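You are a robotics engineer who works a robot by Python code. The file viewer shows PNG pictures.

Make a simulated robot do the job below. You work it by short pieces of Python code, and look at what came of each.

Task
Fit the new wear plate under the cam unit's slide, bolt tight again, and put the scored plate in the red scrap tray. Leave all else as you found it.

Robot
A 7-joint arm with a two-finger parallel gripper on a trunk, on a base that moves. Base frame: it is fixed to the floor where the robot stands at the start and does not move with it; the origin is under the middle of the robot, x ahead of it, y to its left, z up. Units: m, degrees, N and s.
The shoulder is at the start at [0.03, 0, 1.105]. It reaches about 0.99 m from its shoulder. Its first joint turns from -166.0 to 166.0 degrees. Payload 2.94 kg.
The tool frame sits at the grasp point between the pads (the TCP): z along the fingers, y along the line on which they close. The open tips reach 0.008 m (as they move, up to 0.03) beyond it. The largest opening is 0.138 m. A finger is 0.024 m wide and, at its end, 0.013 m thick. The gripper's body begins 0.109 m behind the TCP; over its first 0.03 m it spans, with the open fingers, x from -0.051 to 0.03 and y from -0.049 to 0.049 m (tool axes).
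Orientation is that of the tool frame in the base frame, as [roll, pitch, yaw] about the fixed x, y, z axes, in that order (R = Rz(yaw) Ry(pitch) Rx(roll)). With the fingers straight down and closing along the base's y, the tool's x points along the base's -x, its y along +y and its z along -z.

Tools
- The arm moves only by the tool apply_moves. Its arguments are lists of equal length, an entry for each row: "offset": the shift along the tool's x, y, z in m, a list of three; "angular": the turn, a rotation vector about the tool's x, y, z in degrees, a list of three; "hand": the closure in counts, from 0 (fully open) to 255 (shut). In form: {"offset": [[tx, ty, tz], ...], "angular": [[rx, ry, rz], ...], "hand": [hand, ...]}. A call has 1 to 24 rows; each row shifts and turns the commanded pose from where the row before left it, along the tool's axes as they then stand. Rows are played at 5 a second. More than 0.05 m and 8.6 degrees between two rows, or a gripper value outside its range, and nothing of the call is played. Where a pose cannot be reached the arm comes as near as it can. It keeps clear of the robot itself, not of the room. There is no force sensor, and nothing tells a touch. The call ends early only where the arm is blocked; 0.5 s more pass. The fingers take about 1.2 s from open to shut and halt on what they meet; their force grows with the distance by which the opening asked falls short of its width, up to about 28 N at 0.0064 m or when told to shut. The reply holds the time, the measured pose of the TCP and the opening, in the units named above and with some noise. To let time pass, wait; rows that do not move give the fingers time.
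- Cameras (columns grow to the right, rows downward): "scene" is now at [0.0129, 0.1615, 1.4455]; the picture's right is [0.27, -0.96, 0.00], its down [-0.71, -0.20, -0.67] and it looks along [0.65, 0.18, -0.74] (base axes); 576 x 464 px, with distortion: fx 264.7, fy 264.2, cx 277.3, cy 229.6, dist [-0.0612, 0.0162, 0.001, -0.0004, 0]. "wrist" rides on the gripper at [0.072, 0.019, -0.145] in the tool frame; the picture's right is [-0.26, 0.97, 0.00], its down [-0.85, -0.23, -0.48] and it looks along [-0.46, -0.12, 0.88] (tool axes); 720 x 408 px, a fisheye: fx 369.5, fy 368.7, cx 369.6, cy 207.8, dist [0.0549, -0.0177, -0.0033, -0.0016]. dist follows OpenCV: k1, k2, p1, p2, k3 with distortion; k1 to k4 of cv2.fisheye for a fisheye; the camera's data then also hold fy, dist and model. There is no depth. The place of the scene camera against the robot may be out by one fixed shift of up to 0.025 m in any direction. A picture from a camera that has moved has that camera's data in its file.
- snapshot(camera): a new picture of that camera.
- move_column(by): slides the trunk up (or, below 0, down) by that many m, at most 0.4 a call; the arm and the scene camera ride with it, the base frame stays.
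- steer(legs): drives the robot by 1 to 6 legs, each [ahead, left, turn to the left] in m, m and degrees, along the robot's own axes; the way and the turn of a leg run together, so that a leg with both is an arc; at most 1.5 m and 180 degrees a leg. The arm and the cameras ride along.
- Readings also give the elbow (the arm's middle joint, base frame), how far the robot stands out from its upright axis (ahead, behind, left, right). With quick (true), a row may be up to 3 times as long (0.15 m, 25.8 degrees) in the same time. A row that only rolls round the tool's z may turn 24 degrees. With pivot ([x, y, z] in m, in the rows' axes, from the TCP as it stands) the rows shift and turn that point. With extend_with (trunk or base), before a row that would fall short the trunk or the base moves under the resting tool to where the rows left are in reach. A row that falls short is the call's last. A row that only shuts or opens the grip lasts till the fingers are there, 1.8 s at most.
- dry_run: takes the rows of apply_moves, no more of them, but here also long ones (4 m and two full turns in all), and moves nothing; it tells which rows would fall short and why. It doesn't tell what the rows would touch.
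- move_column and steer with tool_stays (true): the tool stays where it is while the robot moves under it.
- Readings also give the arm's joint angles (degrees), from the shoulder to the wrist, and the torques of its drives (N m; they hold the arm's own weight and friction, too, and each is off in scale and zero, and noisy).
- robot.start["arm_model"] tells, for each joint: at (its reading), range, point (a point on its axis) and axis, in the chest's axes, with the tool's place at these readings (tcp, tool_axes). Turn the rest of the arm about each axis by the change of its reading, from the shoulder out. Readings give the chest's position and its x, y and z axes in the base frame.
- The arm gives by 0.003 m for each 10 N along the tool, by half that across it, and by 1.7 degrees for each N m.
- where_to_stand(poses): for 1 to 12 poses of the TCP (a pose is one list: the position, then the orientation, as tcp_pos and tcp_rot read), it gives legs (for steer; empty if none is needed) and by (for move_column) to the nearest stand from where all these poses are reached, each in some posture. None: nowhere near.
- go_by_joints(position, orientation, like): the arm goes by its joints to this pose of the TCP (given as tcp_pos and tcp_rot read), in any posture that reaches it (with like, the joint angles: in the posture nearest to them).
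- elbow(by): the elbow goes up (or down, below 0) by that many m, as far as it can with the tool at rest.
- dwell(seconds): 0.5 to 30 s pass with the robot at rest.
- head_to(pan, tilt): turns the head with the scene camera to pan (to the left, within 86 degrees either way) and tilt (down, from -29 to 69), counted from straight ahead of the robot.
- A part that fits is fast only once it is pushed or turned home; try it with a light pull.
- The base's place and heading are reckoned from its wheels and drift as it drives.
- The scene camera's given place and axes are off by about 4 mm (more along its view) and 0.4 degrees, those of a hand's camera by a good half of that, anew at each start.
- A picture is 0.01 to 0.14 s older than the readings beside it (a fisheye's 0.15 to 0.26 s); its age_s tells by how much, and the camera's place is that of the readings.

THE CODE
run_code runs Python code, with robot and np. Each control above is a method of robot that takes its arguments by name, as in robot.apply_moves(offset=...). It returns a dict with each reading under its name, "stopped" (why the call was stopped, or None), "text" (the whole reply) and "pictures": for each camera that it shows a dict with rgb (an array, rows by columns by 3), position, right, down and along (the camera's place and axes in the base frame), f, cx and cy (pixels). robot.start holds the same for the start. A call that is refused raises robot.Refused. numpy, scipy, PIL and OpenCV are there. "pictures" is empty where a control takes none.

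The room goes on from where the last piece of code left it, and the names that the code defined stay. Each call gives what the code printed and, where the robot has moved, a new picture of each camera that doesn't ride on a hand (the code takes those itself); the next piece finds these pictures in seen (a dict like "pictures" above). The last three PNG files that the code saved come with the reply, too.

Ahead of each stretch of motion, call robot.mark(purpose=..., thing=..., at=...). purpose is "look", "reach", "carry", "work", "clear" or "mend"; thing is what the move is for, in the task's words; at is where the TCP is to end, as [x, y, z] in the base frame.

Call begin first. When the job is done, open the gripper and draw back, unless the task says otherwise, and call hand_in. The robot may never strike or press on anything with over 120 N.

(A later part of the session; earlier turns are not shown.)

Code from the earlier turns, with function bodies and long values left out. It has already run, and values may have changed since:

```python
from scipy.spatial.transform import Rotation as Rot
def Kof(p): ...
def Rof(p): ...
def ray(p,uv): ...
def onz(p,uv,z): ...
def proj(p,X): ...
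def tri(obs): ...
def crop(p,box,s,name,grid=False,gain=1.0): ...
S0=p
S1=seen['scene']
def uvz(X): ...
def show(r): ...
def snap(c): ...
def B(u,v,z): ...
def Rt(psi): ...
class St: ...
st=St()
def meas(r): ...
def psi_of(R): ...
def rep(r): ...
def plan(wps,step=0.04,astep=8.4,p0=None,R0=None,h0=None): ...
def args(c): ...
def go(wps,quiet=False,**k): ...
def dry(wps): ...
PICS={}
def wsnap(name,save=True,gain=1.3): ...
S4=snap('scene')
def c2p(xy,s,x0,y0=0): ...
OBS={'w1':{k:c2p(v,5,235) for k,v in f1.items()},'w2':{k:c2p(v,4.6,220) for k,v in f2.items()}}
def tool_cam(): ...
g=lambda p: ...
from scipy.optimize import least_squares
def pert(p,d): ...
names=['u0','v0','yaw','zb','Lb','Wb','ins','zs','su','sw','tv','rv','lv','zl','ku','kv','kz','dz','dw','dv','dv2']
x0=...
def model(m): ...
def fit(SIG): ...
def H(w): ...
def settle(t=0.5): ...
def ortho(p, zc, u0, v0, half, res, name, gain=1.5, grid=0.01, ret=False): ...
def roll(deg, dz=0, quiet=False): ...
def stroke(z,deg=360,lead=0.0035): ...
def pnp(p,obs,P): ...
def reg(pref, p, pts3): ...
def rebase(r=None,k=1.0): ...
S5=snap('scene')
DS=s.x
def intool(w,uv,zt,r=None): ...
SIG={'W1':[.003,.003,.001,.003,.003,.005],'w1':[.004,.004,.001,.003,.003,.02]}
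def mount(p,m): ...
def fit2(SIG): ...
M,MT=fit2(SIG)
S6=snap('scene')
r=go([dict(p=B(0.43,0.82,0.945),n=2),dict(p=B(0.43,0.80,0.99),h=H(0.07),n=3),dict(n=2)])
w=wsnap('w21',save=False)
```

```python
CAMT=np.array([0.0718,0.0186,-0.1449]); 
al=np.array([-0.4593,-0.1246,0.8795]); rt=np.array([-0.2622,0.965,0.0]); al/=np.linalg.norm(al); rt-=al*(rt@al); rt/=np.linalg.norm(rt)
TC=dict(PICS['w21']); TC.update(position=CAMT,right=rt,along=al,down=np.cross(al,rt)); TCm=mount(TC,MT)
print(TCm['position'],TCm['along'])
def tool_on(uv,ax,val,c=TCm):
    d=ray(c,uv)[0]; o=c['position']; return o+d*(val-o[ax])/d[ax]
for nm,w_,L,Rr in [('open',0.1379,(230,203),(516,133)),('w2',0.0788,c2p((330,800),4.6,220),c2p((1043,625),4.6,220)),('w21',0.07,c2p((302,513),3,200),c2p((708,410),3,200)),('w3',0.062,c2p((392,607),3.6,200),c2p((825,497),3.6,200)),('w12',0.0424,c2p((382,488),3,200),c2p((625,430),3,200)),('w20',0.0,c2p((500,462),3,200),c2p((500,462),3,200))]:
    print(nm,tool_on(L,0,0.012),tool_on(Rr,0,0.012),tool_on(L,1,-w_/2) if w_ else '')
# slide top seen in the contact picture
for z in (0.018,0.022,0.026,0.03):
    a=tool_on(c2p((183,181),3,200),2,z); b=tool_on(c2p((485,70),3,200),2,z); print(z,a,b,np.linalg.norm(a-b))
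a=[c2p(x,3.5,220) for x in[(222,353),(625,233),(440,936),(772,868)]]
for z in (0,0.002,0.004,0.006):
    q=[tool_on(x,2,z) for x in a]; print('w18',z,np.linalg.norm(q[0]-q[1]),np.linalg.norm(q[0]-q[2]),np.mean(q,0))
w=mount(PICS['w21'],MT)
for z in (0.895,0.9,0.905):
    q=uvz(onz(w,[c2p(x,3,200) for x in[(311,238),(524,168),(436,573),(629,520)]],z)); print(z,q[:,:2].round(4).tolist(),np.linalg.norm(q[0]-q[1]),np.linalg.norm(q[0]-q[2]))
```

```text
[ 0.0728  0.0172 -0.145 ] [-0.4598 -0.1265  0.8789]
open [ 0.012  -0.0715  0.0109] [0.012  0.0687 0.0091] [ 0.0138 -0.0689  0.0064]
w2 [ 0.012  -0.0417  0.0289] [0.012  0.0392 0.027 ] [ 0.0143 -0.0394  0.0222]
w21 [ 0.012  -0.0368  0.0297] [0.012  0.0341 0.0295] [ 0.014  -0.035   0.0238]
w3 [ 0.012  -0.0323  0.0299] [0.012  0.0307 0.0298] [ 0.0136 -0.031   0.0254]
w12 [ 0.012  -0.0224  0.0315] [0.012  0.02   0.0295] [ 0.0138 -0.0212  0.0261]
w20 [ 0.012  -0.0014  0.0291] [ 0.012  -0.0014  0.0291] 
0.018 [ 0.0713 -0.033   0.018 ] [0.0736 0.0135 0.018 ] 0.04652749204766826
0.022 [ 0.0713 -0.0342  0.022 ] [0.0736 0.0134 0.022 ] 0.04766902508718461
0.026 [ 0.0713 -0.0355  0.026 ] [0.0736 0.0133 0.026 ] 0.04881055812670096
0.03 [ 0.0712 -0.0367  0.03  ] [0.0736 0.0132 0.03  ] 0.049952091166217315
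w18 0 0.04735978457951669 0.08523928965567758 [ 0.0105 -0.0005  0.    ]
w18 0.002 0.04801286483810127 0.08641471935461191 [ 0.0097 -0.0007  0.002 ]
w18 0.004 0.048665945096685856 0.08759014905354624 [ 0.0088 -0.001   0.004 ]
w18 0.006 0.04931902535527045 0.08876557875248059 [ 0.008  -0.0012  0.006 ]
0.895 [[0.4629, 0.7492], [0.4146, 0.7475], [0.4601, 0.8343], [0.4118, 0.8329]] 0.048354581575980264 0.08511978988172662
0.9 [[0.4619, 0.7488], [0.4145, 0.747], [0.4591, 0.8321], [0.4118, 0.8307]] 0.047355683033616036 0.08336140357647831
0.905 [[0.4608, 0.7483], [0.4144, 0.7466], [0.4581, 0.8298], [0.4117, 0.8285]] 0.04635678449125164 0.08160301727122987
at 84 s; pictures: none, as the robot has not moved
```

```python
rebase(k=0.5)
robot.mark(purpose='reach',thing='scored wear plate',at=B(0.4305,0.604,0.913).tolist())
r=go([dict(p=B(0.4305,0.64,0.985),R=Rt(90),n=5),dict(p=B(0.4305,0.604,0.965),n=2),dict(n=3)])
w=wsnap('w22',save=False); crop(w,(220,0,540,310),4,'a.png',grid=20,gain=1.6)
```

```text
t 86.1 uvz [0.4305 0.606  0.9652] psi 89.80 err mm [-0.   2.   0.2] rot [ 0.1 -0.2 -0.2] w 0.0698 stop None
   q [1.0, 25.2, 38.2, 135.4, -34.0, 28.4, -24.7] tau [-0.28, -11.76, 1.88, -4.18, 0.04, 0.12, 0.13]
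at 86 s; pictures: scene, a.png
```

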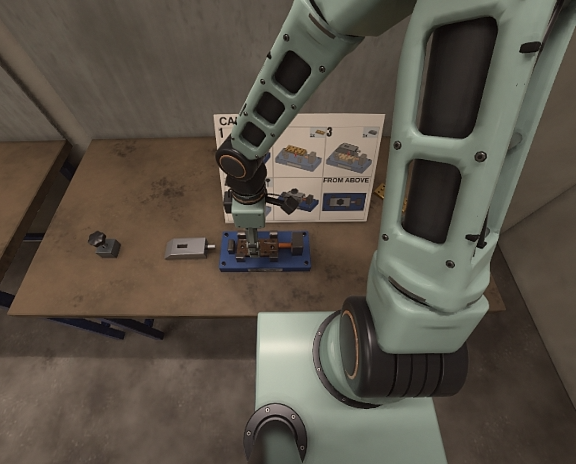

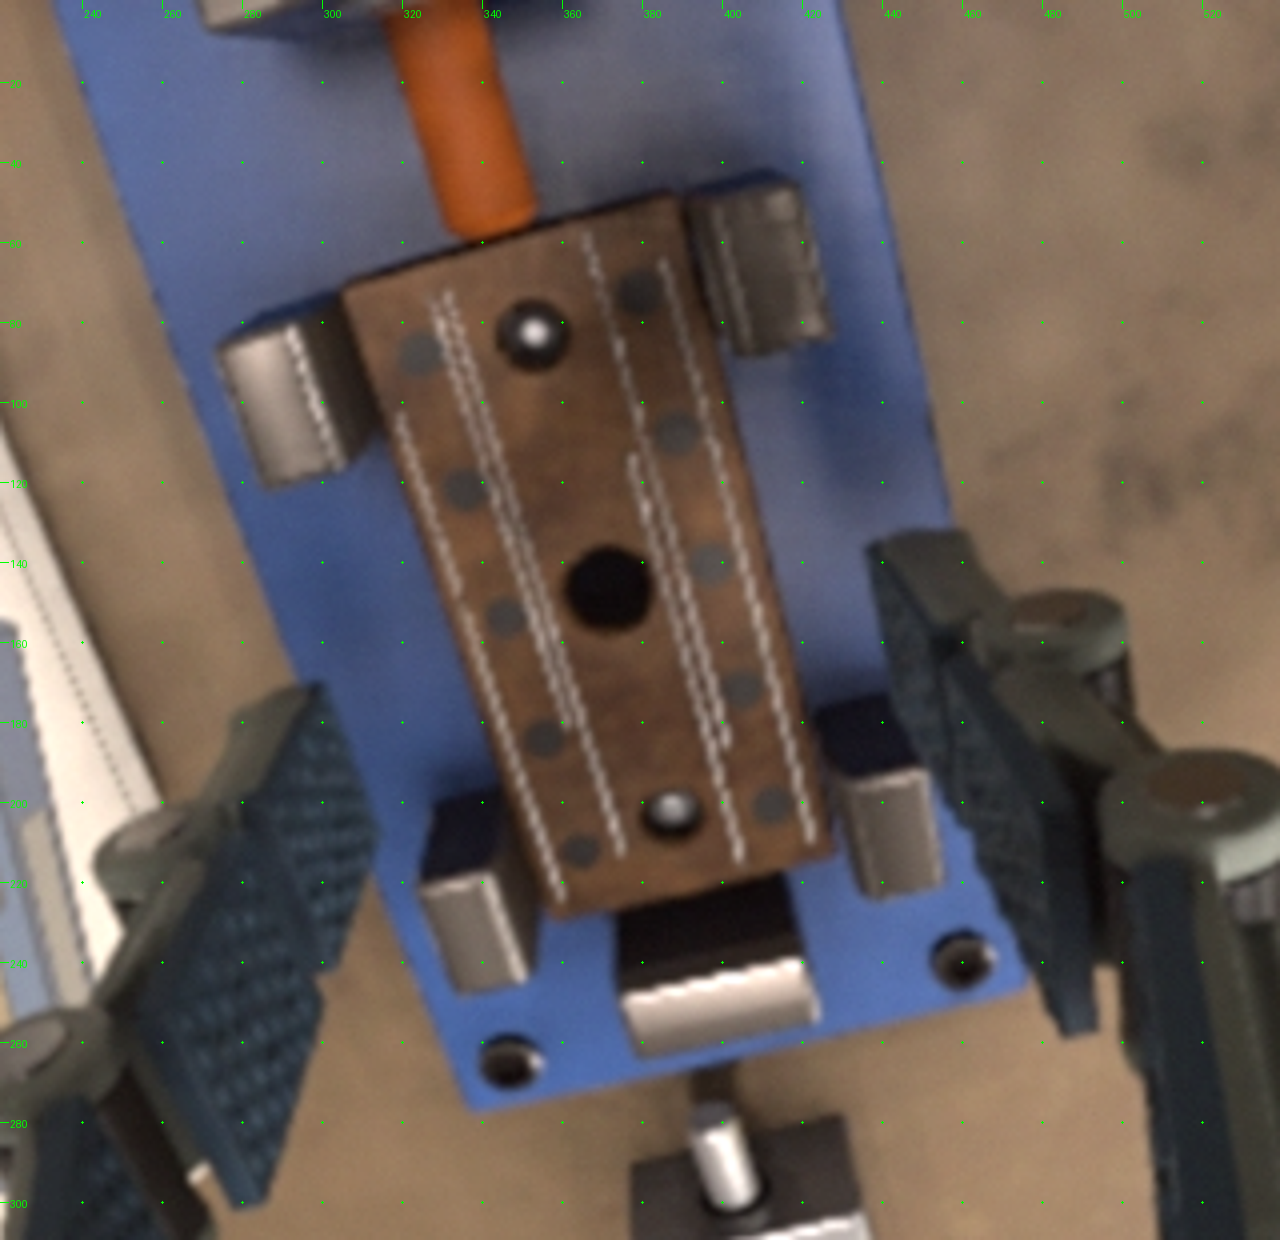

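```python
f22={'cBL':(471,1113),'sBL':(511,1063),'sFL':(962,960),'dB':(208,31),'pBR':(341,290),'pFR':(676,194),'pBL':(552,920),'pFL':(835,853),'h0':(608,589),'hR':(533,336),'hL':(671,813)}
OBS['w22']={k:c2p(v,4,220) for k,v in f22.items()}
f18={'cBL':(405,1078),'sBL':(441,1034),'tBR':(222,353),'tFR':(626,233),'rB':(440,936),'rF':(772,868),'lB':(490,981),'lF':(779,915),'dB':(124,48)}
OBS['w18']={k:c2p(v,3.5,220) for k,v in f18.items()}
SIG['w22']=SIG['w18']=SIG['w3']
model0=model
names+=['pu','pv','pz','pw','pl','ph']; x0.update(pu=0,pv=.021,pz=.893,pw=.025,pl=.055,ph=.04)
def model(m):
    P=model0(m); c,s=np.cos(m['yaw']),np.sin(m['yaw'])
    Q={'pBR':(m['pw'],-m['pl']),'pFR':(-m['pw'],-m['pl']),'pBL':(m['pw'],m['pl']),'pFL':(-m['pw'],m['pl']),'h0':(0,0),'hR':(0,-m['ph']),'hL':(0,m['ph'])}
    for k,(a,b) in Q.items():
        a+=m['pu'];b+=m['pv']; P[k]=B(m['u0']+c*a-s*b,m['v0']+s*a+c*b,m['pz'])
    return P
def fit2(SIG,extra=lambda m:[]):
    cams=list(SIG); N=len(names)
    def res(x):
        m=dict(zip(names,x)); P=model(m); mt=x[N:N+6]; out=list(mt/np.array([.002,.002,.0025,.003,.003,.003]))+extra(m)
        for j,c in enumerate(cams):
            d=x[N+6+6*j:][:6]; q=pert(mount(PICS[c],mt),d); out+=list(d/np.array(SIG[c]))
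            ks=[k for k in OBS[c] if k in P]
            out+=list(((proj(q,[P[k] for k in ks])-np.array([OBS[c][k] for k in ks]))/0.5).ravel())
        return np.array(out)
    s=least_squares(res,np.r_[[x0[k] for k in names],np.zeros(6+6*len(cams))],x_scale=0.001)
    sd=np.sqrt(np.diag(np.linalg.inv(s.jac.T@s.jac)))
    print({k:(round(float(v),4),round(float(e),4)) for k,v,e in zip(names,s.x,sd)}); print(s.x[N:].reshape(-1,6),sd[N:N+6]); print('rms',np.sqrt(np.mean(s.fun**2)))
    for j,c in enumerate(cams): PICS[c+'f']=pert(mount(PICS[c],s.x[N:N+6]),s.x[N+6+6*j:][:6])
    return dict(zip(names,s.x)),s.x[N:N+6]
M_,MT_=fit2(SIG)
M,MT=fit2(SIG,lambda m:[(m['sw']-0.0249)/0.0001]); P=model(M)
print({k:uvz(v)[0].round(4).tolist() for k,v in P.items() if k in('knob','h0','hR','hL','pBR','pFL','tFR','lF')})
ortho(PICS['w22f'],M['pz'],0.43,0.6,(0.05,0.095),0.00014,'a.png')
```

```text
{'u0': (0.4307, 0.0004), 'v0': (0.5836, 0.0004), 'yaw': (0.0002, 0.0032), 'zb': (0.8874, 0.003), 'Lb': (0.1192, 0.0008), 'Wb': (0.0544, 0.0004), 'ins': (0.0112, 0.0001), 'zs': (0.9322, 0.0028), 'su': (-0.0002, 0.0001), 'sw': (0.0243, 0.0002), 'tv': (-0.0342, 0.0003), 'rv': (0.0538, 0.0004), 'lv': (0.0793, 0.0006), 'zl': (0.9108, 0.0029), 'ku': (-0.0003, 0.0003), 'kv': (0.0209, 0.0004), 'kz': (0.9625, 0.0028), 'dz': (0.9387, 0.0028), 'dw': (0.0213, 0.0002), 'dv': (-0.0704, 0.0006), 'dv2': (-0.0971, 0.0007), 'pu': (-0.8757, 42585.2782), 'pv': (-3.1956, 156348.3023), 'pz': (10.5784, 470699.6255), 'pw': (-1.0917, 54268.7357), 'pl': (-2.4154, 120073.1287), 'ph': (-1.7758, 88280.8729)}
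[[-0.0013 -0.0005 -0.0005 -0.001  -0.0014 -0.0007]
 [-0.002   0.0003 -0.0004 -0.0014  0.0002 -0.0007]
 [ 0.0001  0.     -0.0007  0.0013 -0.001   0.0007]
 [ 0.      0.      0.     -0.0001  0.0002 -0.0022]
 [ 0.0002 -0.0003  0.0001 -0.0014 -0.0002 -0.0006]
 [-0.0003  0.0002  0.0008  0.0011  0.0014 -0.0006]
 [ 0.0007 -0.0006 -0.0007 -0.0004 -0.0004  0.0017]
 [-0.0007  0.0001 -0.0002  0.0002  0.0008  0.0004]
 [ 0.0001  0.0006  0.0004 -0.0002 -0.0001  0.0015]] [0.0005 0.0012 0.0021 0.0019 0.0019 0.0027]
rms 0.9299065434550146
{'u0': (0.4307, 0.0004), 'v0': (0.5833, 0.0004), 'yaw': (0.0003, 0.0032), 'zb': (0.8835, 0.0026), 'Lb': (0.121, 0.0005), 'Wb': (0.0552, 0.0003), 'ins': (0.0114, 0.0001), 'zs': (0.929, 0.0025), 'su': (-0.0003, 0.0001), 'sw': (0.0248, 0.0001), 'tv': (-0.0348, 0.0002), 'rv': (0.0546, 0.0003), 'lv': (0.0805, 0.0003), 'zl': (0.9073, 0.0026), 'ku': (-0.0003, 0.0003), 'kv': (0.0212, 0.0004), 'kz': (0.9599, 0.0026), 'dz': (0.9356, 0.0025), 'dw': (0.0217, 0.0002), 'dv': (-0.0716, 0.0004), 'dv2': (-0.0986, 0.0005), 'pu': (-8.5575, 266791.5595), 'pv': (-31.4341, 980616.9919), 'pz': (95.8937, 2961703.1673), 'pw': (-10.9245, 341357.359), 'pl': (-24.1641, 755054.9629), 'ph': (-17.7655, 555116.0483)}
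[[-0.0014 -0.0013 -0.0011 -0.0003 -0.0013 -0.0007]
 [-0.0003 -0.0015 -0.0002 -0.0011 -0.0001 -0.0006]
 [ 0.0003 -0.0002 -0.0001  0.0012 -0.0013  0.0009]
 [ 0.0001  0.0001  0.0003 -0.0002  0.0002 -0.0022]
 [ 0.0003 -0.0003 -0.0002 -0.0012 -0.0003 -0.0007]
 [-0.0004  0.0003  0.0014  0.0007  0.0016 -0.0005]
 [ 0.0007 -0.0007 -0.0006 -0.0004 -0.0004  0.0017]
 [-0.0007  0.0001 -0.0005 -0.0001  0.0008  0.0004]
 [ 0.0001  0.0005 -0.0003 -0.0008 -0.0002  0.0015]] [0.0005 0.0012 0.0021 0.0019 0.0019 0.0027]
rms 0.9443166084831495
{'tFR': [0.4057, 0.5485, 0.929], 'lF': [0.4057, 0.6638, 0.9073], 'knob': [0.4304, 0.6045, 0.9599], 'pBR': [-19.0494, -6.6918, 95.8937], 'pFL': [2.8123, -55.0143, 95.8937], 'h0': [-8.1186, -30.8531, 95.8937], 'hR': [-8.1232, -13.0876, 95.8937], 'hL': [-8.1139, -48.6185, 95.8937]}
at 86 s; pictures: a.png
```

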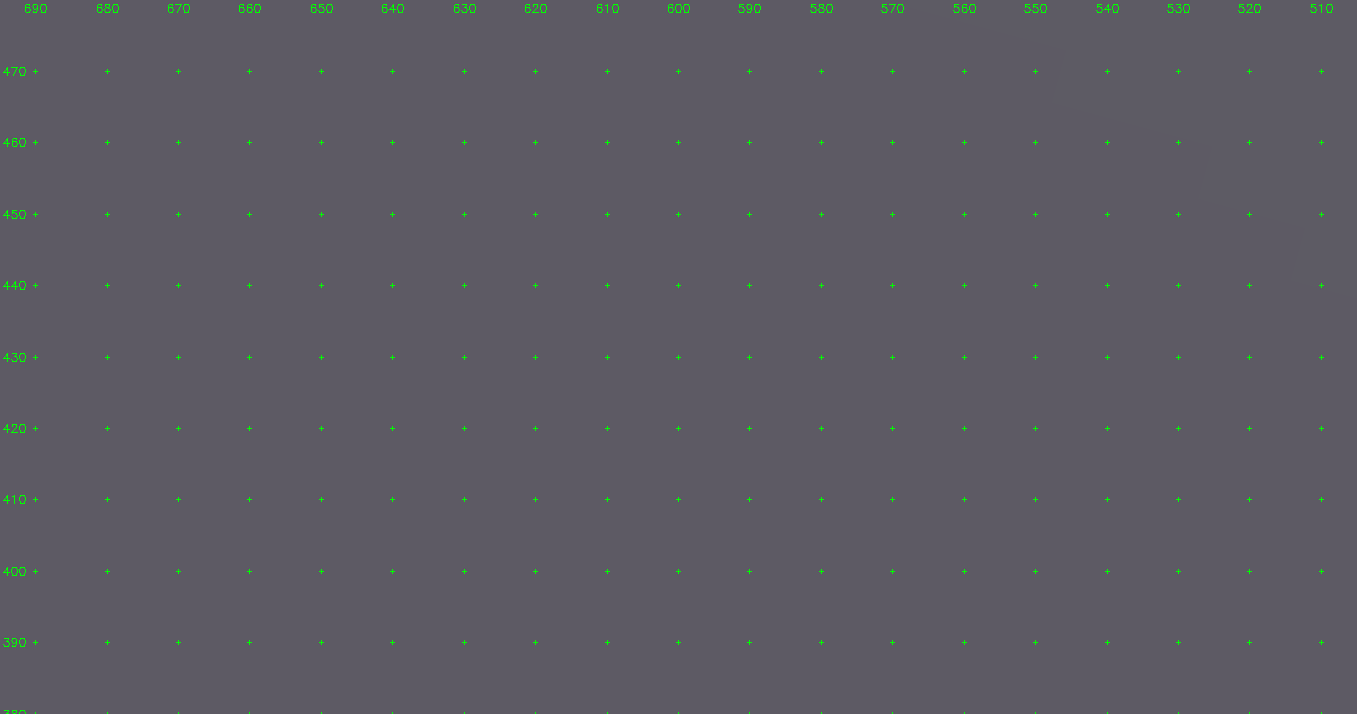

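```python
M,MT=fit2(SIG,lambda m:[(m['sw']-0.0247)/0.0002,(m['pv']-m['kv'])/0.0002,(m['pw']-m['sw'])/0.0005]); P=model(M)
print({k:uvz(v)[0].round(4).tolist() for k,v in P.items() if k in('knob','h0','hR','hL','pBR','pFL','tFR','lF')})
ortho(PICS['w22f'],M['pz'],0.43,0.6,(0.05,0.095),0.00014,'a.png')
rebase(k=0.6)
r=go([dict(p=B(0.4305,0.6045,0.93),R=Rt(90),h=H(0.064),n=2),dict(p=B(0.4305,0.6045,0.9155),n=2),dict(n=1)])
w=wsnap('w23',save=False); crop(w,(220,0,540,330),3.6,'b.png',grid=20,gain=1.8)
```

```text
{'u0': (0.4307, 0.0004), 'v0': (0.5835, 0.0004), 'yaw': (0.0002, 0.0032), 'zb': (0.886, 0.0028), 'Lb': (0.1198, 0.0007), 'Wb': (0.0547, 0.0003), 'ins': (0.0113, 0.0001), 'zs': (0.931, 0.0026), 'su': (-0.0002, 0.0001), 'sw': (0.0245, 0.0001), 'tv': (-0.0344, 0.0003), 'rv': (0.0541, 0.0003), 'lv': (0.0798, 0.0004), 'zl': (0.9095, 0.0027), 'ku': (-0.0003, 0.0003), 'kv': (0.021, 0.0004), 'kz': (0.9614, 0.0027), 'dz': (0.9376, 0.0026), 'dw': (0.0215, 0.0002), 'dv': (-0.0708, 0.0005), 'dv2': (-0.0977, 0.0006), 'pu': (0.0004, 0.0002), 'pv': (0.021, 0.0004), 'pz': (0.8935, 0.003), 'pw': (0.0249, 0.0002), 'pl': (0.0552, 0.0005), 'ph': (0.0406, 0.0004)}
[[-0.0013 -0.0008 -0.0007 -0.0007 -0.0014 -0.0007]
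 [-0.0014 -0.0004 -0.0003 -0.0013  0.0001 -0.0007]
 [ 0.0001 -0.0001 -0.0005  0.0014 -0.0011  0.0008]
 [ 0.0001  0.0001  0.0001 -0.0001  0.0002 -0.0022]
 [ 0.0003 -0.0003  0.     -0.0013 -0.0002 -0.0006]
 [-0.0003  0.0003  0.001   0.001   0.0015 -0.0006]
 [ 0.0007 -0.0007 -0.0007 -0.0004 -0.0004  0.0017]
 [-0.0007  0.0001 -0.0003  0.0001  0.0008  0.0004]
 [ 0.0001  0.0005  0.0002 -0.0004 -0.0002  0.0015]] [0.0005 0.0012 0.0021 0.0019 0.0019 0.0027]
rms 0.9297083364498155
{'tFR': [0.406, 0.549, 0.931], 'lF': [0.4059, 0.6632, 0.9095], 'knob': [0.4304, 0.6044, 0.9614], 'pBR': [0.456, 0.5493, 0.8935], 'pFL': [0.4062, 0.6596, 0.8935], 'h0': [0.4311, 0.6044, 0.8935], 'hR': [0.4311, 0.5639, 0.8935], 'hL': [0.4311, 0.645, 0.8935]}
t 87.2 uvz [0.4305 0.6045 0.9177] psi 90.50 err mm [ 0.  -0.   2.2] rot [-0.1 -0.   0.5] w 0.0647 stop None
   q [-7.9, 31.9, 28.2, 135.3, -43.3, 21.5, -16.7] tau [-0.23, -8.61, 1.64, -2.52, 0.03, -0.68, 0.06]
at 87 s; pictures: scene, a.png, b.png
```

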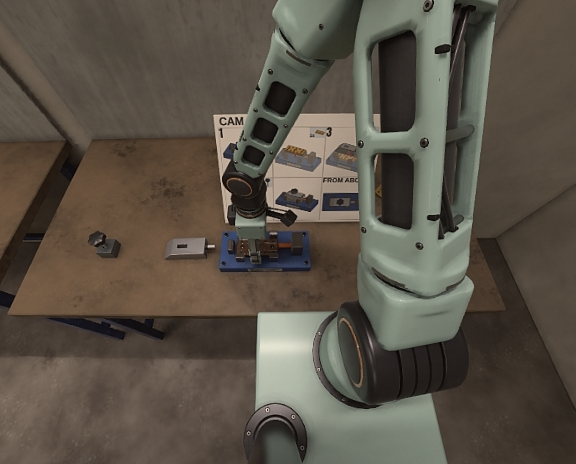

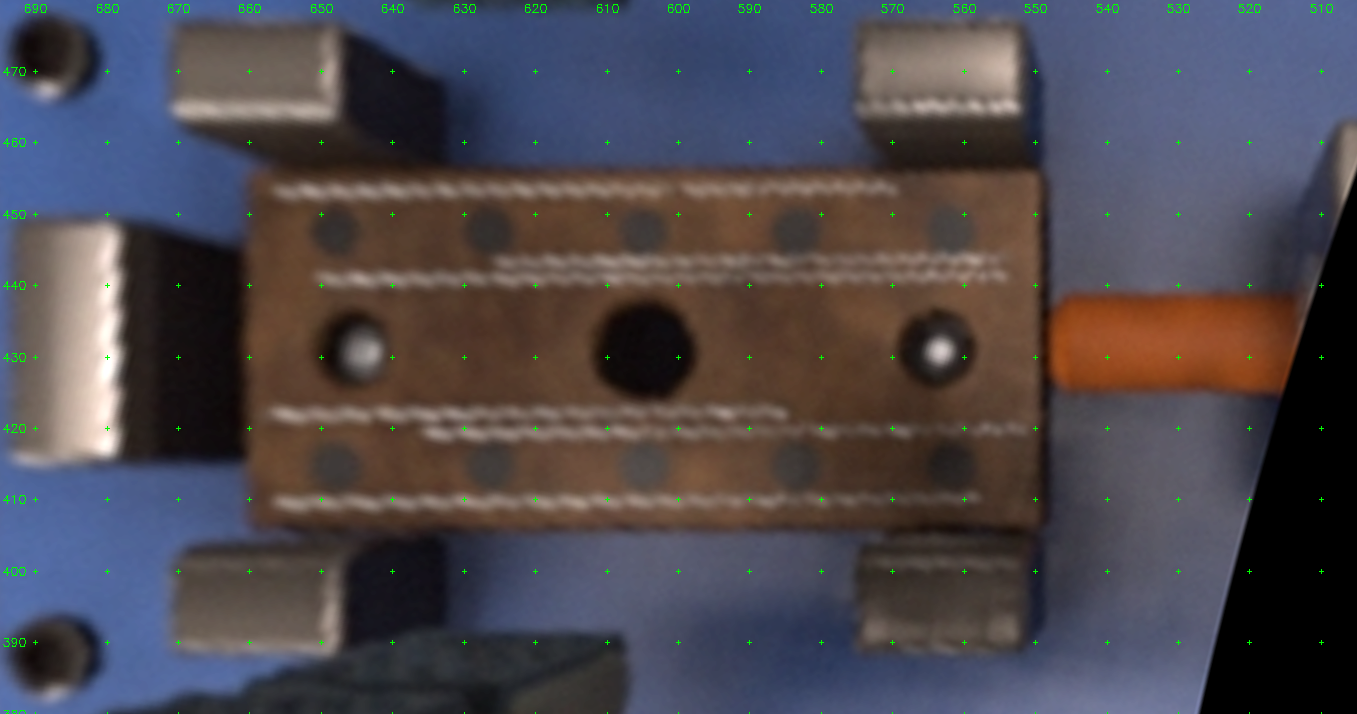

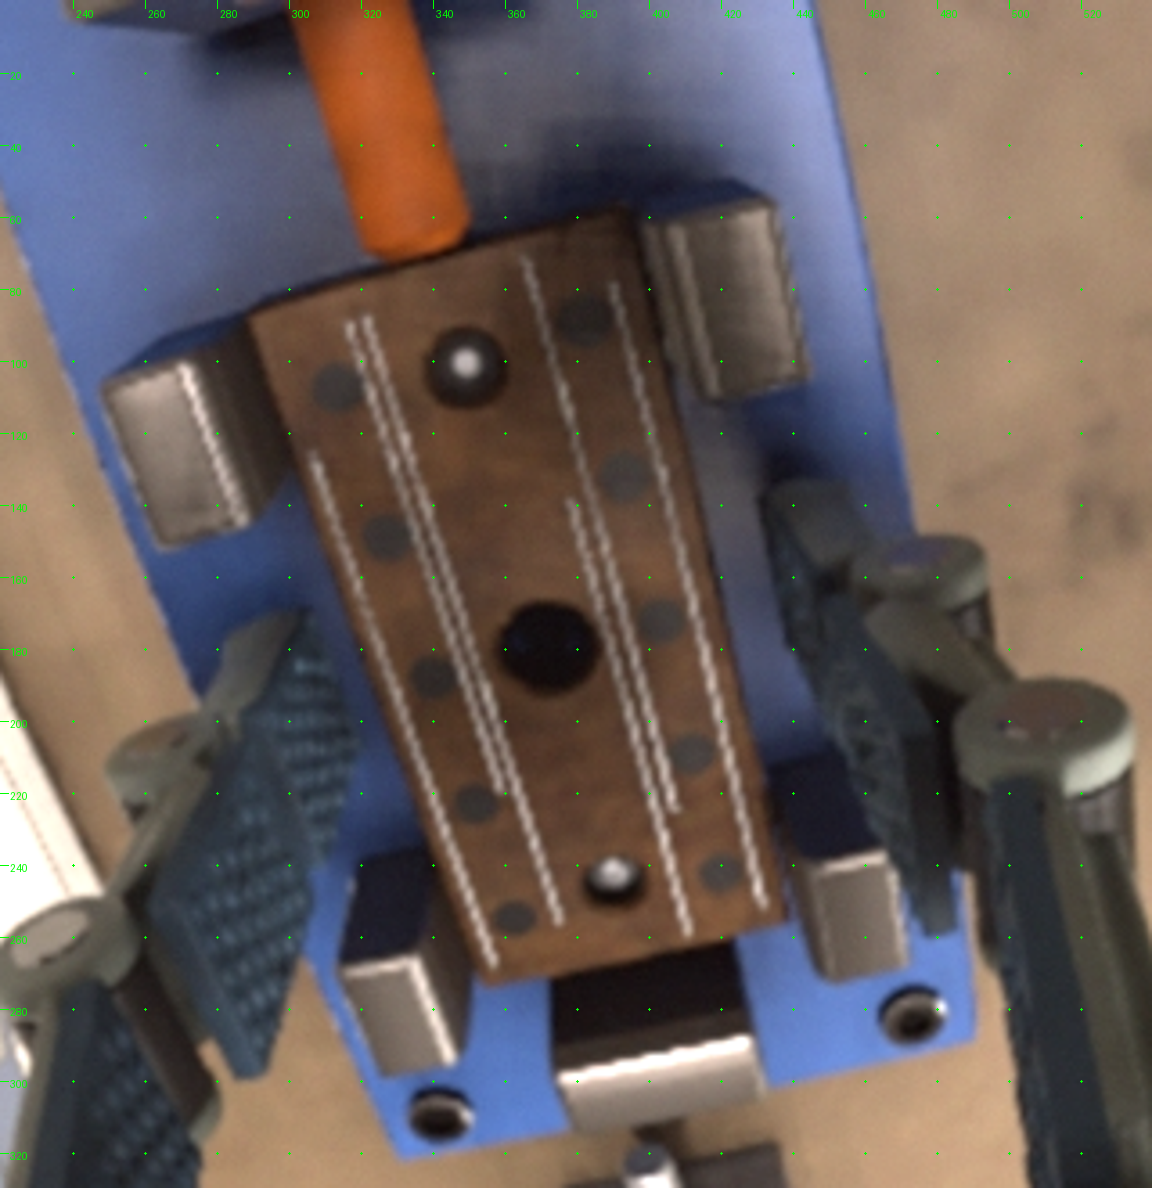

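```python
r=go([dict(p=B(0.4305,0.6045,0.919),h=H(0.056),n=1),dict(h=255,n=1),dict(n=2)])
PLATE_HOME=(st.p.copy(),st.R,meas(r))
w=wsnap('w24',save=False); crop(w,(220,0,540,330),3.6,'b.png',grid=20,gain=1.8)
robot.mark(purpose='carry',thing='scored wear plate',at=B(0.4305,0.6045,0.97).tolist())
r=go([dict(p=st.p+B(0,0,0.012),n=3)])
if r['width']>0.045 and abs(meas(r)[0][2]-st.p[2])<0.003:
    r=go([dict(p=st.p+B(0,0,0.05),n=3)])
w=wsnap('w25',save=False); crop(w,(220,0,540,330),3.6,'a.png',grid=20,gain=1.8)
```

```text
t 88.5 uvz [0.4305 0.6061 0.9195] psi 90.50 err mm [0.  1.6 0.5] rot [-0.2 -0.   0.5] w 0.05 stop None
   q [-7.7, 31.7, 28.6, 135.2, -43.0, 21.8, -17.0] tau [-1.04, -12.19, 0.82, -2.23, -0.02, -0.36, 0.23]
t 89.6 uvz [0.4307 0.6045 0.9313] psi 90.40 err mm [0.2 0.  0.3] rot [-0.1 -0.2  0.4] w 0.05 stop None
   q [-5.5, 30.1, 31.0, 135.4, -40.8, 23.5, -19.1] tau [0.85, -13.43, 2.46, -4.1, 0.12, 0.12, 0.03]
t 90.7 uvz [0.4302 0.6051 0.9806] psi 90.50 err mm [-0.3  0.6 -0.4] rot [-0.1 -0.1  0.5] w 0.05 stop None
   q [3.7, 22.8, 41.2, 135.2, -30.3, 30.8, -28.6] tau [1.34, -11.91, 2.2, -5.26, 0.12, 0.14, 0.0]
at 91 s; pictures: scene, b.png, a.png
```

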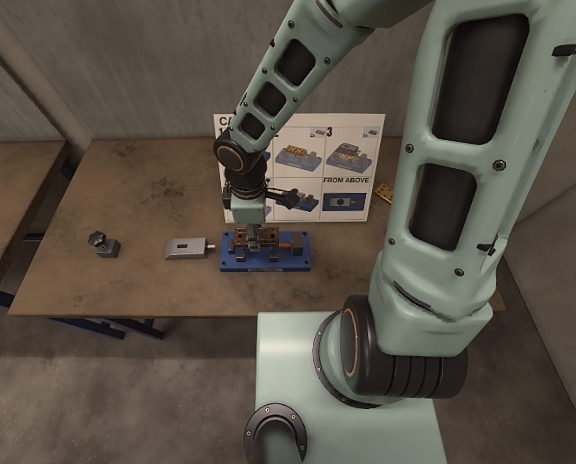

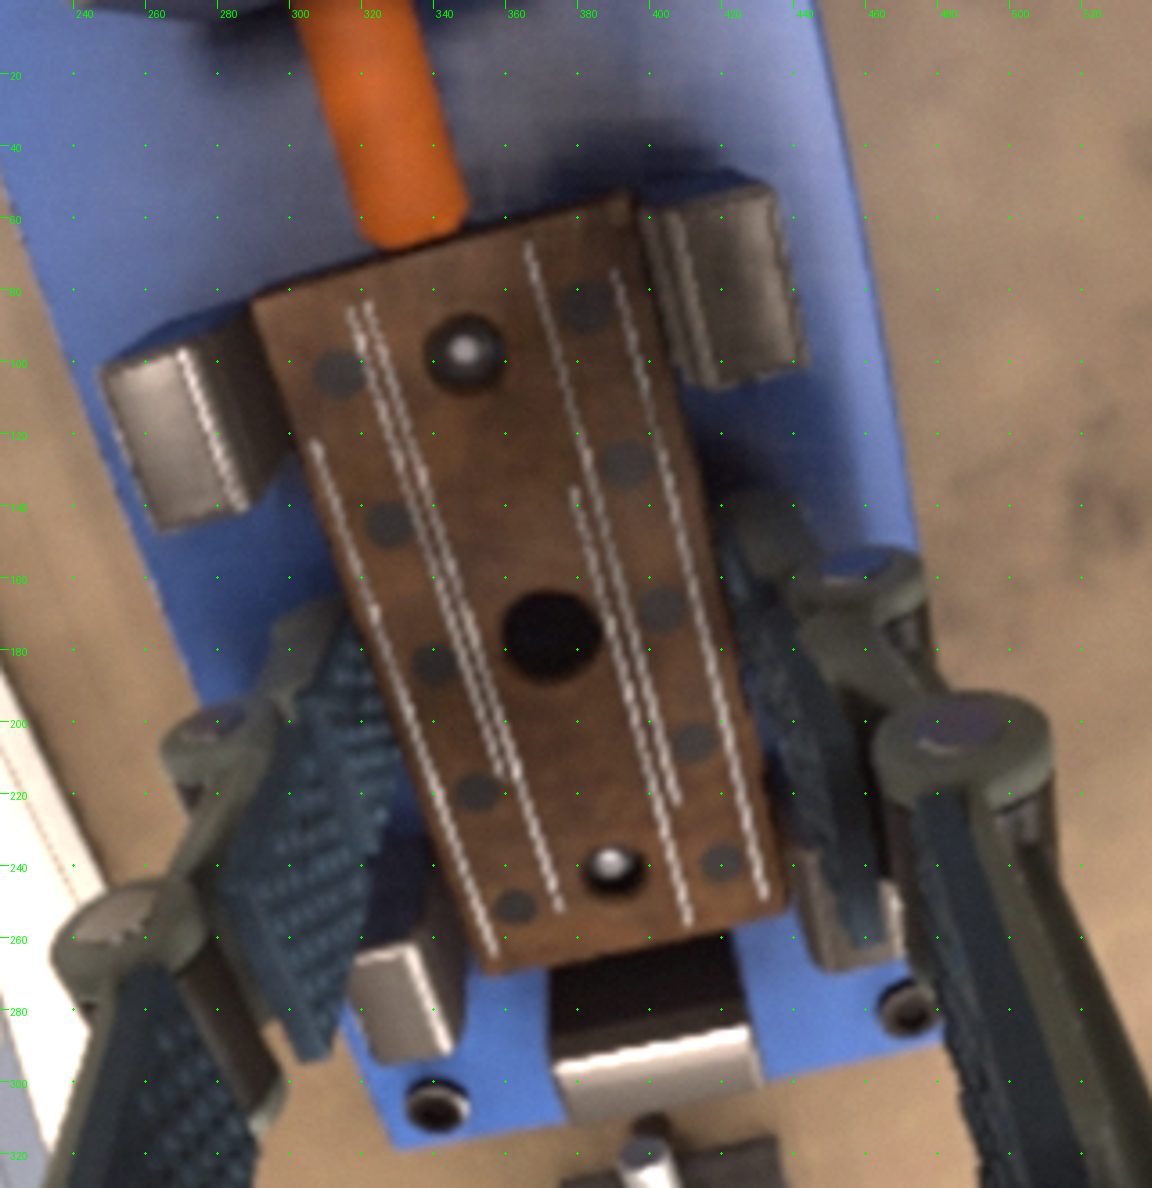

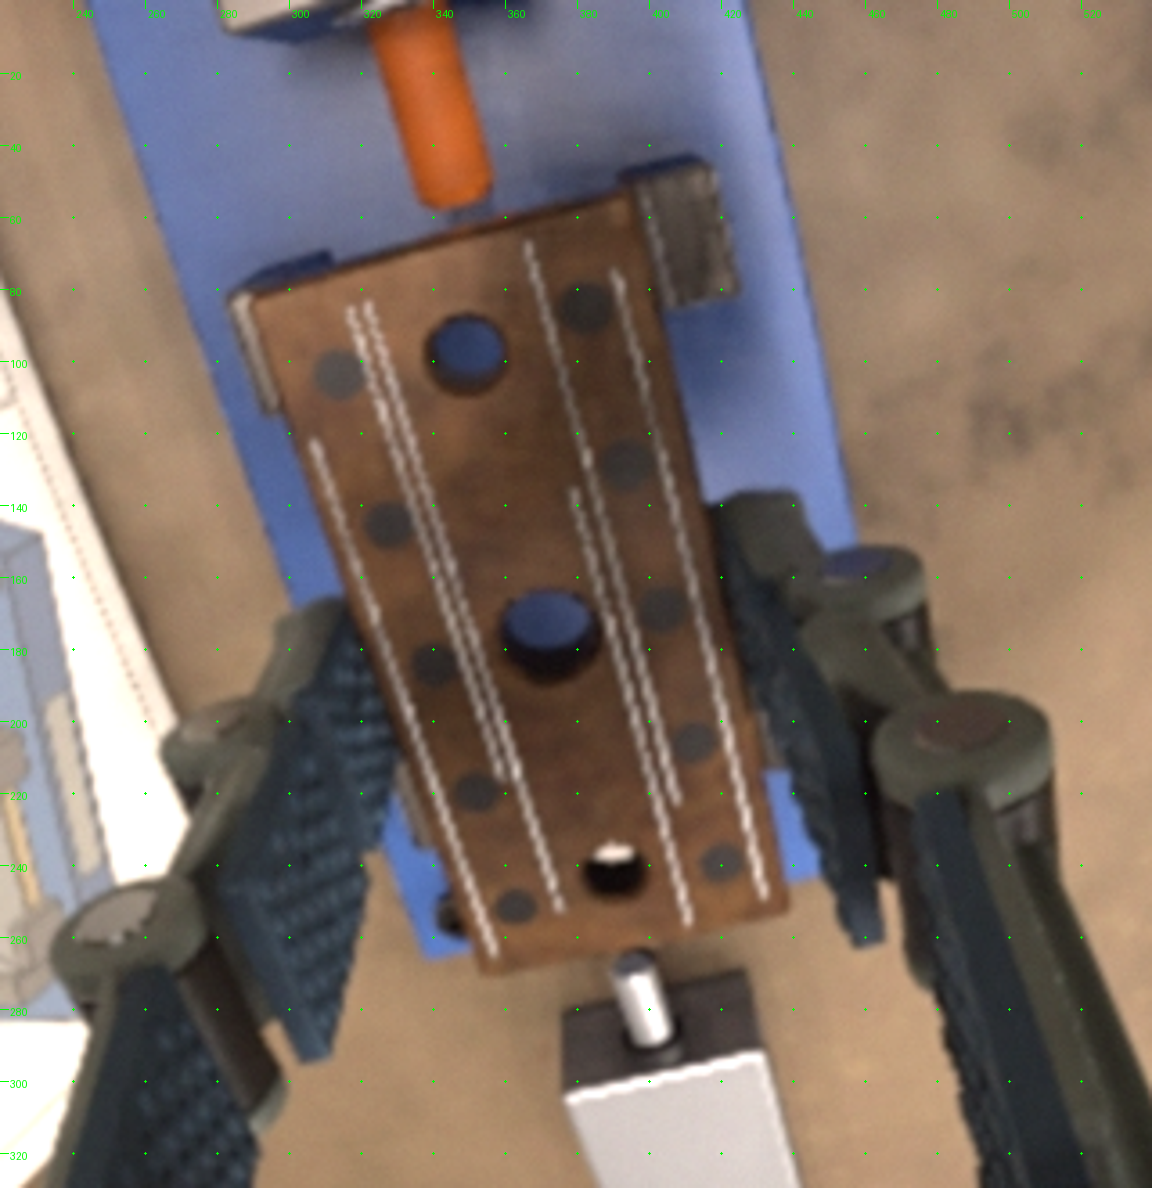

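```python
ZB=0.862
def cal(p):
    # same mount correction as found for S5
    Rc5=Rof(S5); Rc=Rof(p); return pert(p,np.r_[DS[:3],Rc@(Rc5.T@DS[3:])])
S4c=cal(S4)
crop(S4,(330,100,480,250),8,'a.png',grid=10,gain=1.5)
print('back edge',uvz(onz(S4c,[(95,138.5),(200,138.5),(400,138),(433,137.5)],ZB)))
print('front edge',uvz(onz(S4c,[(10,314),(200,313),(500,309)],ZB)))
print('sheet bottom',uvz(onz(S4c,[(224.5,222.7),(367.5,221)],ZB)))
for z in (1.12,1.13,1.14): print('top',uvz(onz(S4c,[(213.5,114.3),(384,113.5)],z)))
for nm,pp,pts in [('S0',S0,[(235.5,191),(226,198.5),(221,243),(255.7,217.2),(300,165.5)]),('S1',S1,[(429.5,234),(414.5,236.5),(386.5,273.5),(436,273.3)])]:
    print(nm,uvz(onz(cal(pp),pts,ZB)))
print(uvz(onz(cal(S0),[(234.5,183),(237.3,160)],ZB+0.03)),uvz(onz(cal(S1),[(434,227),(448,207)],ZB+0.03)))
print('plate',uvz(onz(S4c,[(392,198)],ZB+0.008)))
```

```text
back edge [[ 0.9042  1.2308  0.862 ]
 [ 0.8916  0.8294  0.862 ]
 [ 0.8945  0.0905  0.862 ]
 [ 0.9004 -0.0385  0.862 ]]
front edge [[ 0.2604  1.2321  0.862 ]
 [ 0.2673  0.7414  0.862 ]
 [ 0.2663 -0.0205  0.862 ]]
sheet bottom [[0.5285 0.7042 0.862 ]
 [0.5321 0.2803 0.862 ]]
top [[0.6782 0.7018 1.12  ]
 [0.6822 0.2873 1.12  ]]
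top [[0.6646 0.6981 1.13  ]
 [0.6684 0.2938 1.13  ]]
top [[0.6509 0.6944 1.14  ]
 [0.6547 0.3004 1.14  ]]
S0 [[0.7587 0.2545 0.862 ]
 [0.7219 0.2832 0.862 ]
 [0.5343 0.2811 0.862 ]
 [0.6312 0.1854 0.862 ]
 [0.8973 0.0227 0.862 ]]
S1 [[0.7604 0.2592 0.862 ]
 [0.7174 0.2893 0.862 ]
 [0.5325 0.2879 0.862 ]
 [0.6254 0.1889 0.862 ]]
[[0.7635 0.2546 0.892 ]
 [0.8988 0.2534 0.892 ]] [[0.7618 0.2582 0.892 ]
 [0.8896 0.2588 0.892 ]]
plate [[0.6112 0.1907 0.87  ]]
at 91 s; pictures: a.png
```

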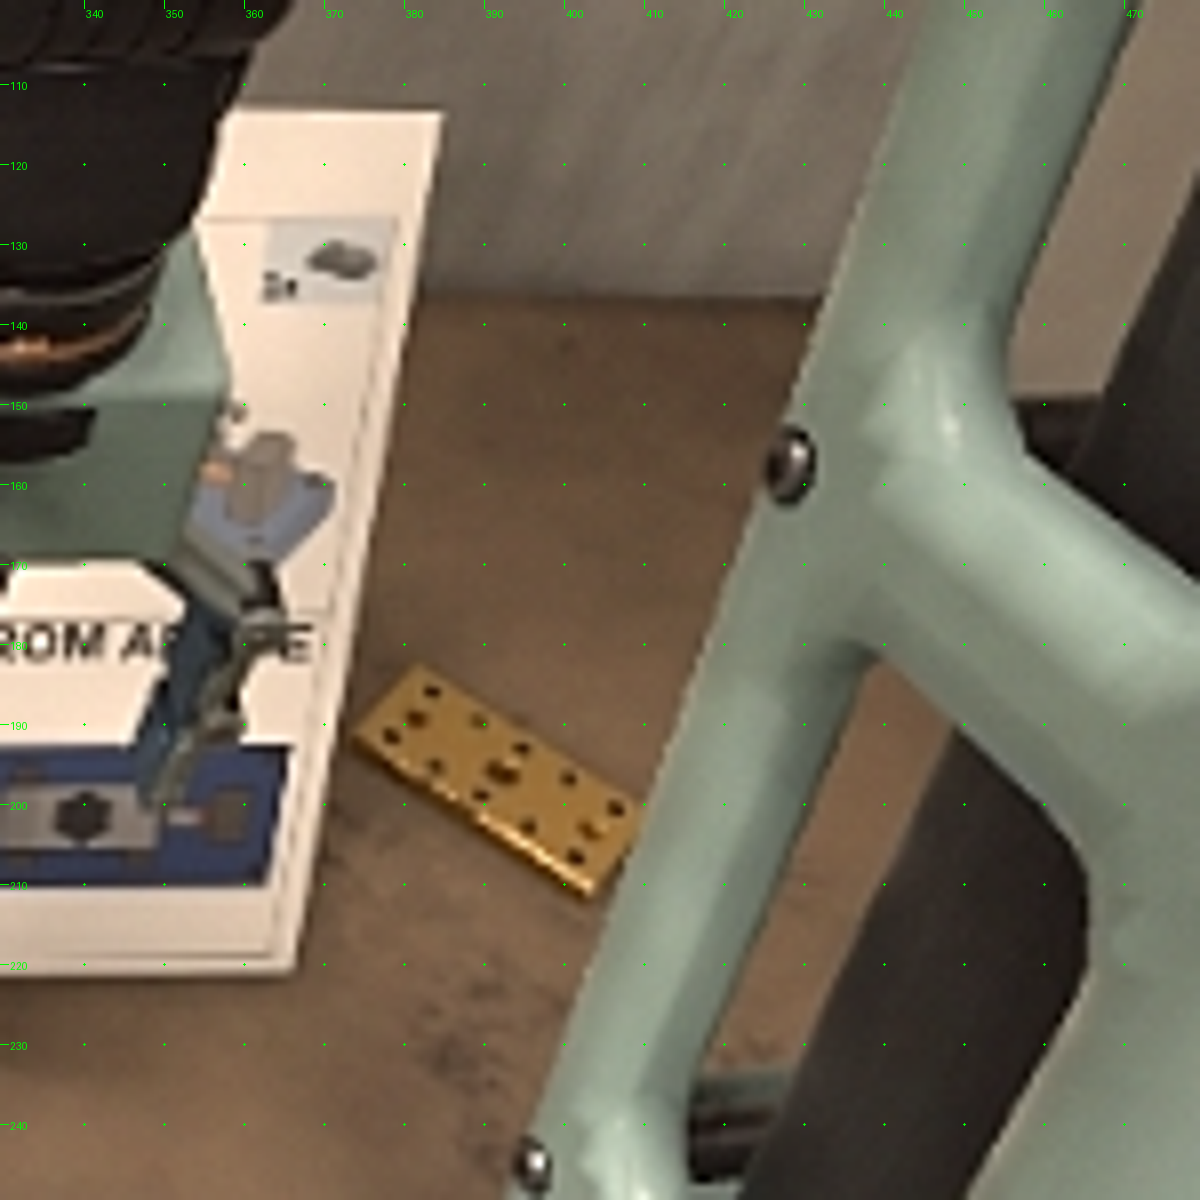

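```python
rebase(k=0.5)
robot.mark(purpose='carry',thing='scored wear plate to the red scrap tray',at=B(0.812,0.335,0.90).tolist())
wp=[dict(p=B(0.455,0.50,0.995),R=Rt(90),n=4),dict(p=B(0.475,0.30,1.0),n=6),dict(p=B(0.51,0.215,1.0),n=3),dict(p=B(0.58,0.18,1.0),n=2),dict(p=B(0.74,0.18,1.0),n=5),dict(p=B(0.795,0.205,1.0),n=2),dict(n=2)]
print(dry(wp)['text'])
r=go(wp)
print(uvz(r['elbow']))
w=wsnap('w26',gain=1.8)
```

```text
every row is in reach
t 95.8 uvz [0.797  0.2057 0.998 ] psi 90.00 err mm [ 2.   0.7 -2. ] rot [-0.  -0.1  0. ] w 0.05 stop None
   q [30.8, 65.8, 32.8, 46.3, -30.9, 74.2, -96.8] tau [0.06, -28.02, 3.52, -8.71, -0.03, 0.11, 0.11]
[[0.4561 0.2643 1.3411]]
at 96 s; pictures: scene, w26.png
```

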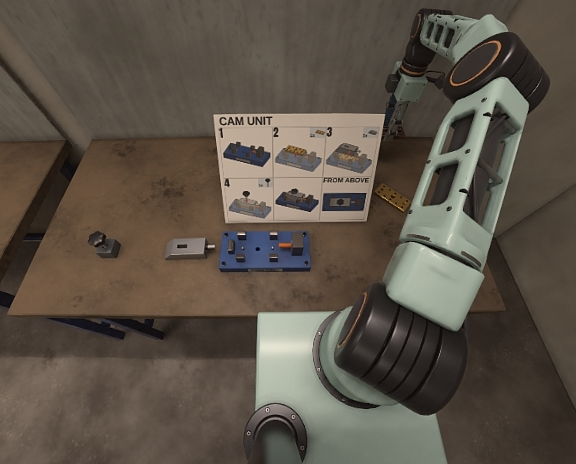

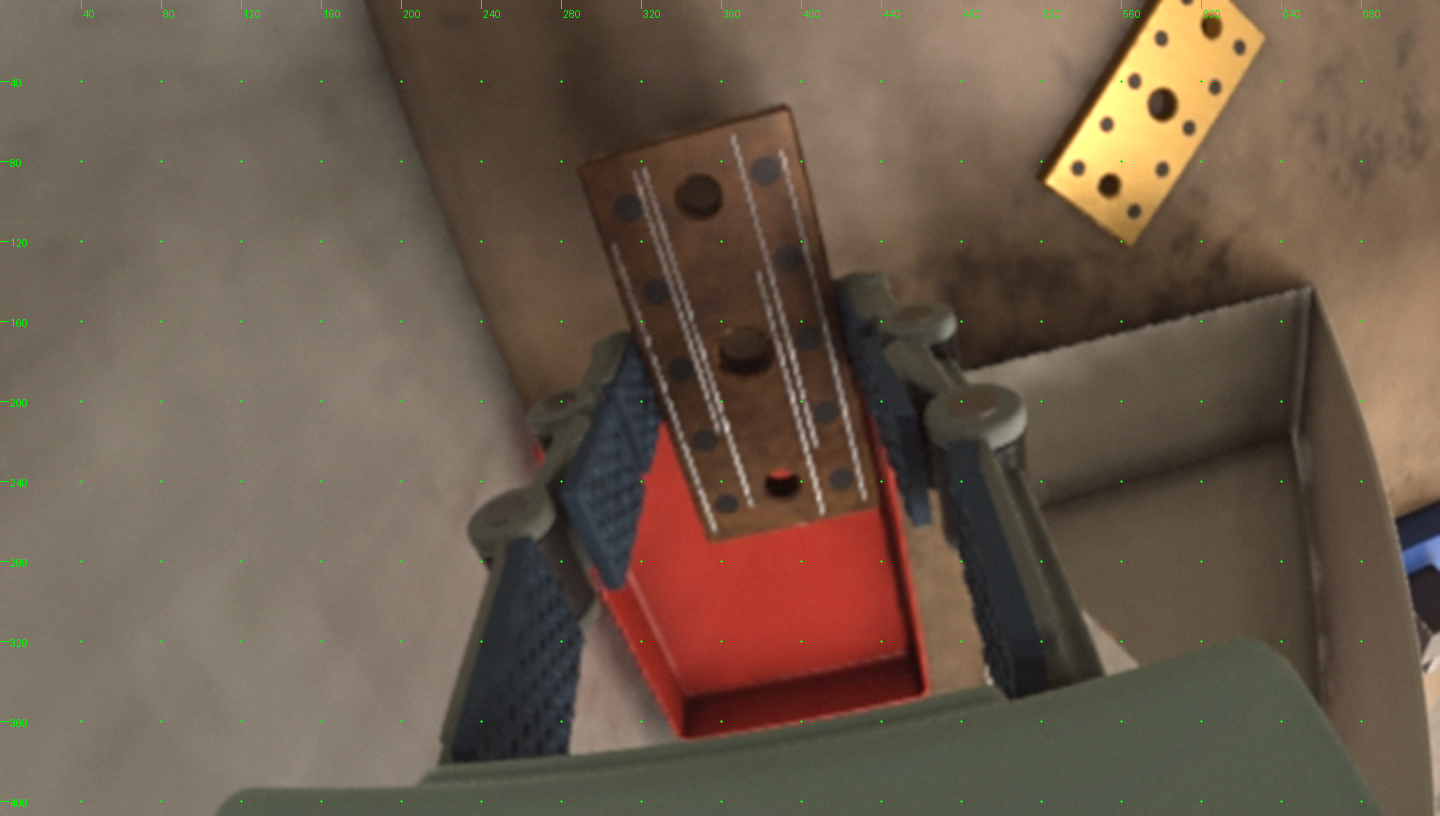

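```python
w=mount(PICS['w26'],MT)
for z in (0.89,0.895,0.90): print('rim',z,uvz(onz(w,[c2p(x,2,0) for x in[(681,738),(929,693),(536,450),(886,470)]],z)).round(4).tolist())
for z in (0.862,0.865): print('floor',z,uvz(onz(w,[c2p(x,2,0) for x in[(689,697),(913,655),(632,580)]],z)).round(4).tolist())
print('wall',uvz(onz(w,[c2p(x,2,0) for x in[(367,0),(520,400)]],ZB)))
print('foot',uvz(onz(w,[c2p(x,2,0) for x in[(1310,287),(970,371)]],ZB)))
for z in (0.868,0.872):
    q=uvz(onz(w,[c2p(x,2,0) for x in[(1163,104),(1109,186),(1212,27),(1044,180),(1131,245),(1265,37)]],z)); print(q,np.linalg.norm(q[1]-q[2]),np.degrees(np.arctan2(*(q[1]-q[2])[[1,0]])))
AM=robot.start['arm_model']
def fk(q,r):
    C=np.array(r['chest axes']).T; c=np.array(r['chest position'])
    Rm=np.eye(3); t=np.zeros(3); pts=[]
    for i in range(7):
        a=np.array(AM['axis'][i]); o=np.array(AM['point'][i])
        pts.append(Rm@o+t)
        Ri=Rot.from_rotvec(a/np.linalg.norm(a)*np.radians(q[i]-AM['at'][i])).as_matrix()
        t=t+Rm@(o-Ri@o); Rm=Rm@Ri
    pts.append(Rm@np.array(AM['tcp'])+t)
    return uvz(np.array(pts)@C.T+c)
print(fk(r['joint angles'],r))
d=dry([dict(p=B(0.815,0.335,0.97),n=4),dict(p=B(0.815,0.335,0.897),n=3)]); print(d['text'],d.keys())
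```

```text
rim 0.89 [[0.8998, 0.4542, 0.89], [0.7617, 0.4541, 0.89], [0.9002, 0.2597, 0.89], [0.7632, 0.3064, 0.89]]
rim 0.895 [[0.8974, 0.4479, 0.895], [0.7621, 0.4478, 0.895], [0.8978, 0.2572, 0.895], [0.7635, 0.303, 0.895]]
rim 0.9 [[0.895, 0.4416, 0.9], [0.7624, 0.4415, 0.9], [0.8954, 0.2547, 0.9], [0.7638, 0.2996, 0.9]]
floor 0.862 [[0.8961, 0.4524, 0.862], [0.7654, 0.4527, 0.862], [0.8966, 0.358, 0.862]]
floor 0.865 [[0.8948, 0.449, 0.865], [0.7655, 0.4493, 0.865], [0.8953, 0.3556, 0.865]]
wall [[0.9096 0.0678 0.862 ]
 [0.9107 0.2477 0.862 ]]
foot [[0.5375 0.2836 0.862 ]
 [0.7169 0.2851 0.862 ]]
[[0.6206 0.1856 0.868 ]
 [0.6489 0.215  0.868 ]
 [0.5929 0.1573 0.868 ]
 [0.6767 0.2074 0.868 ]
 [0.6409 0.2418 0.868 ]
 [0.5659 0.1634 0.868 ]] 0.08044290836762076 45.85117094390551
[[0.6229 0.1849 0.872 ]
 [0.6508 0.2138 0.872 ]
 [0.5956 0.1569 0.872 ]
 [0.6781 0.2063 0.872 ]
 [0.6429 0.2402 0.872 ]
 [0.569  0.1629 0.872 ]] 0.07928107126182157 45.85117094390546
[[0.1535 0.4213 1.0781]
 [0.1536 0.4213 1.2181]
 [0.2382 0.3709 1.2623]
 [0.4555 0.2633 1.3393]
 [0.5683 0.2323 1.337 ]
 [0.7958 0.2054 1.2723]
 [0.7959 0.2054 1.2023]
 [0.796  0.2054 1.0003]]
every row is in reach dict_keys(['stopped', 'text', 'every row is in reach', 'pictures'])
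at 96 s; pictures: scene
```

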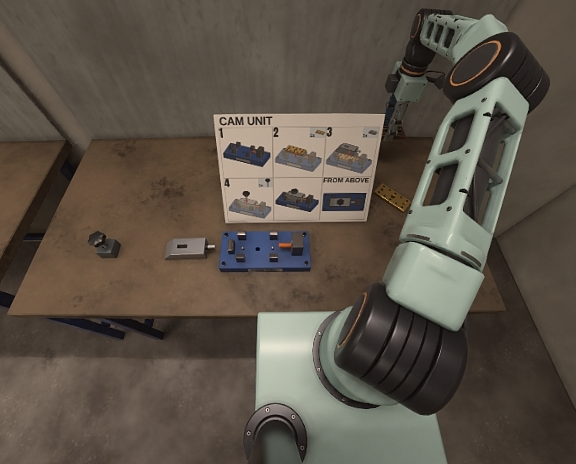

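```python
rebase(k=0.7)
def clear_sheet(r):
    J=fk(r['joint angles'],r); seg=np.r_[np.linspace(J[4],J[5],30),np.linspace(J[5],J[7],30)]
    top=np.c_[np.full(40,0.68),np.linspace(0.285,0.70,40),np.full(40,1.125)]
    return np.linalg.norm(seg[:,None]-top[None],axis=2).min()
r=go([dict(p=B(0.818,0.29,0.985),R=Rt(90),n=3),dict(p=B(0.823,0.335,0.955),n=2),dict(p=B(0.823,0.337,0.925),n=2)])
print('clear',clear_sheet(r))
assert clear_sheet(r)>0.1 and r['width']>0.045
r=go([dict(p=B(0.823,0.337,0.899),n=3)])
print('clear',clear_sheet(r))
w=wsnap('w27',gain=1.8)
```

```text
t 97.7 uvz [0.8221 0.3376 0.9254] psi 90.00 err mm [-0.9  0.6  0.4] rot [ 0.1 -0.   0. ] w 0.05 stop None
   q [19.1, 70.6, 30.4, 48.8, -31.2, 66.9, -84.6] tau [0.41, -27.54, 3.77, -7.22, 0.13, 0.08, 0.04]
clear 0.12418224430909487
t 98.7 uvz [0.8222 0.3371 0.8982] psi 90.00 err mm [-0.8  0.1 -0.8] rot [ 0.1 -0.   0. ] w 0.05 stop None
   q [18.9, 73.0, 29.7, 48.3, -31.5, 64.9, -84.7] tau [0.26, -28.85, 3.43, -7.12, 0.04, 0.0, 0.12]
clear 0.10324454536393413
at 99 s; pictures: scene, w27.png
```

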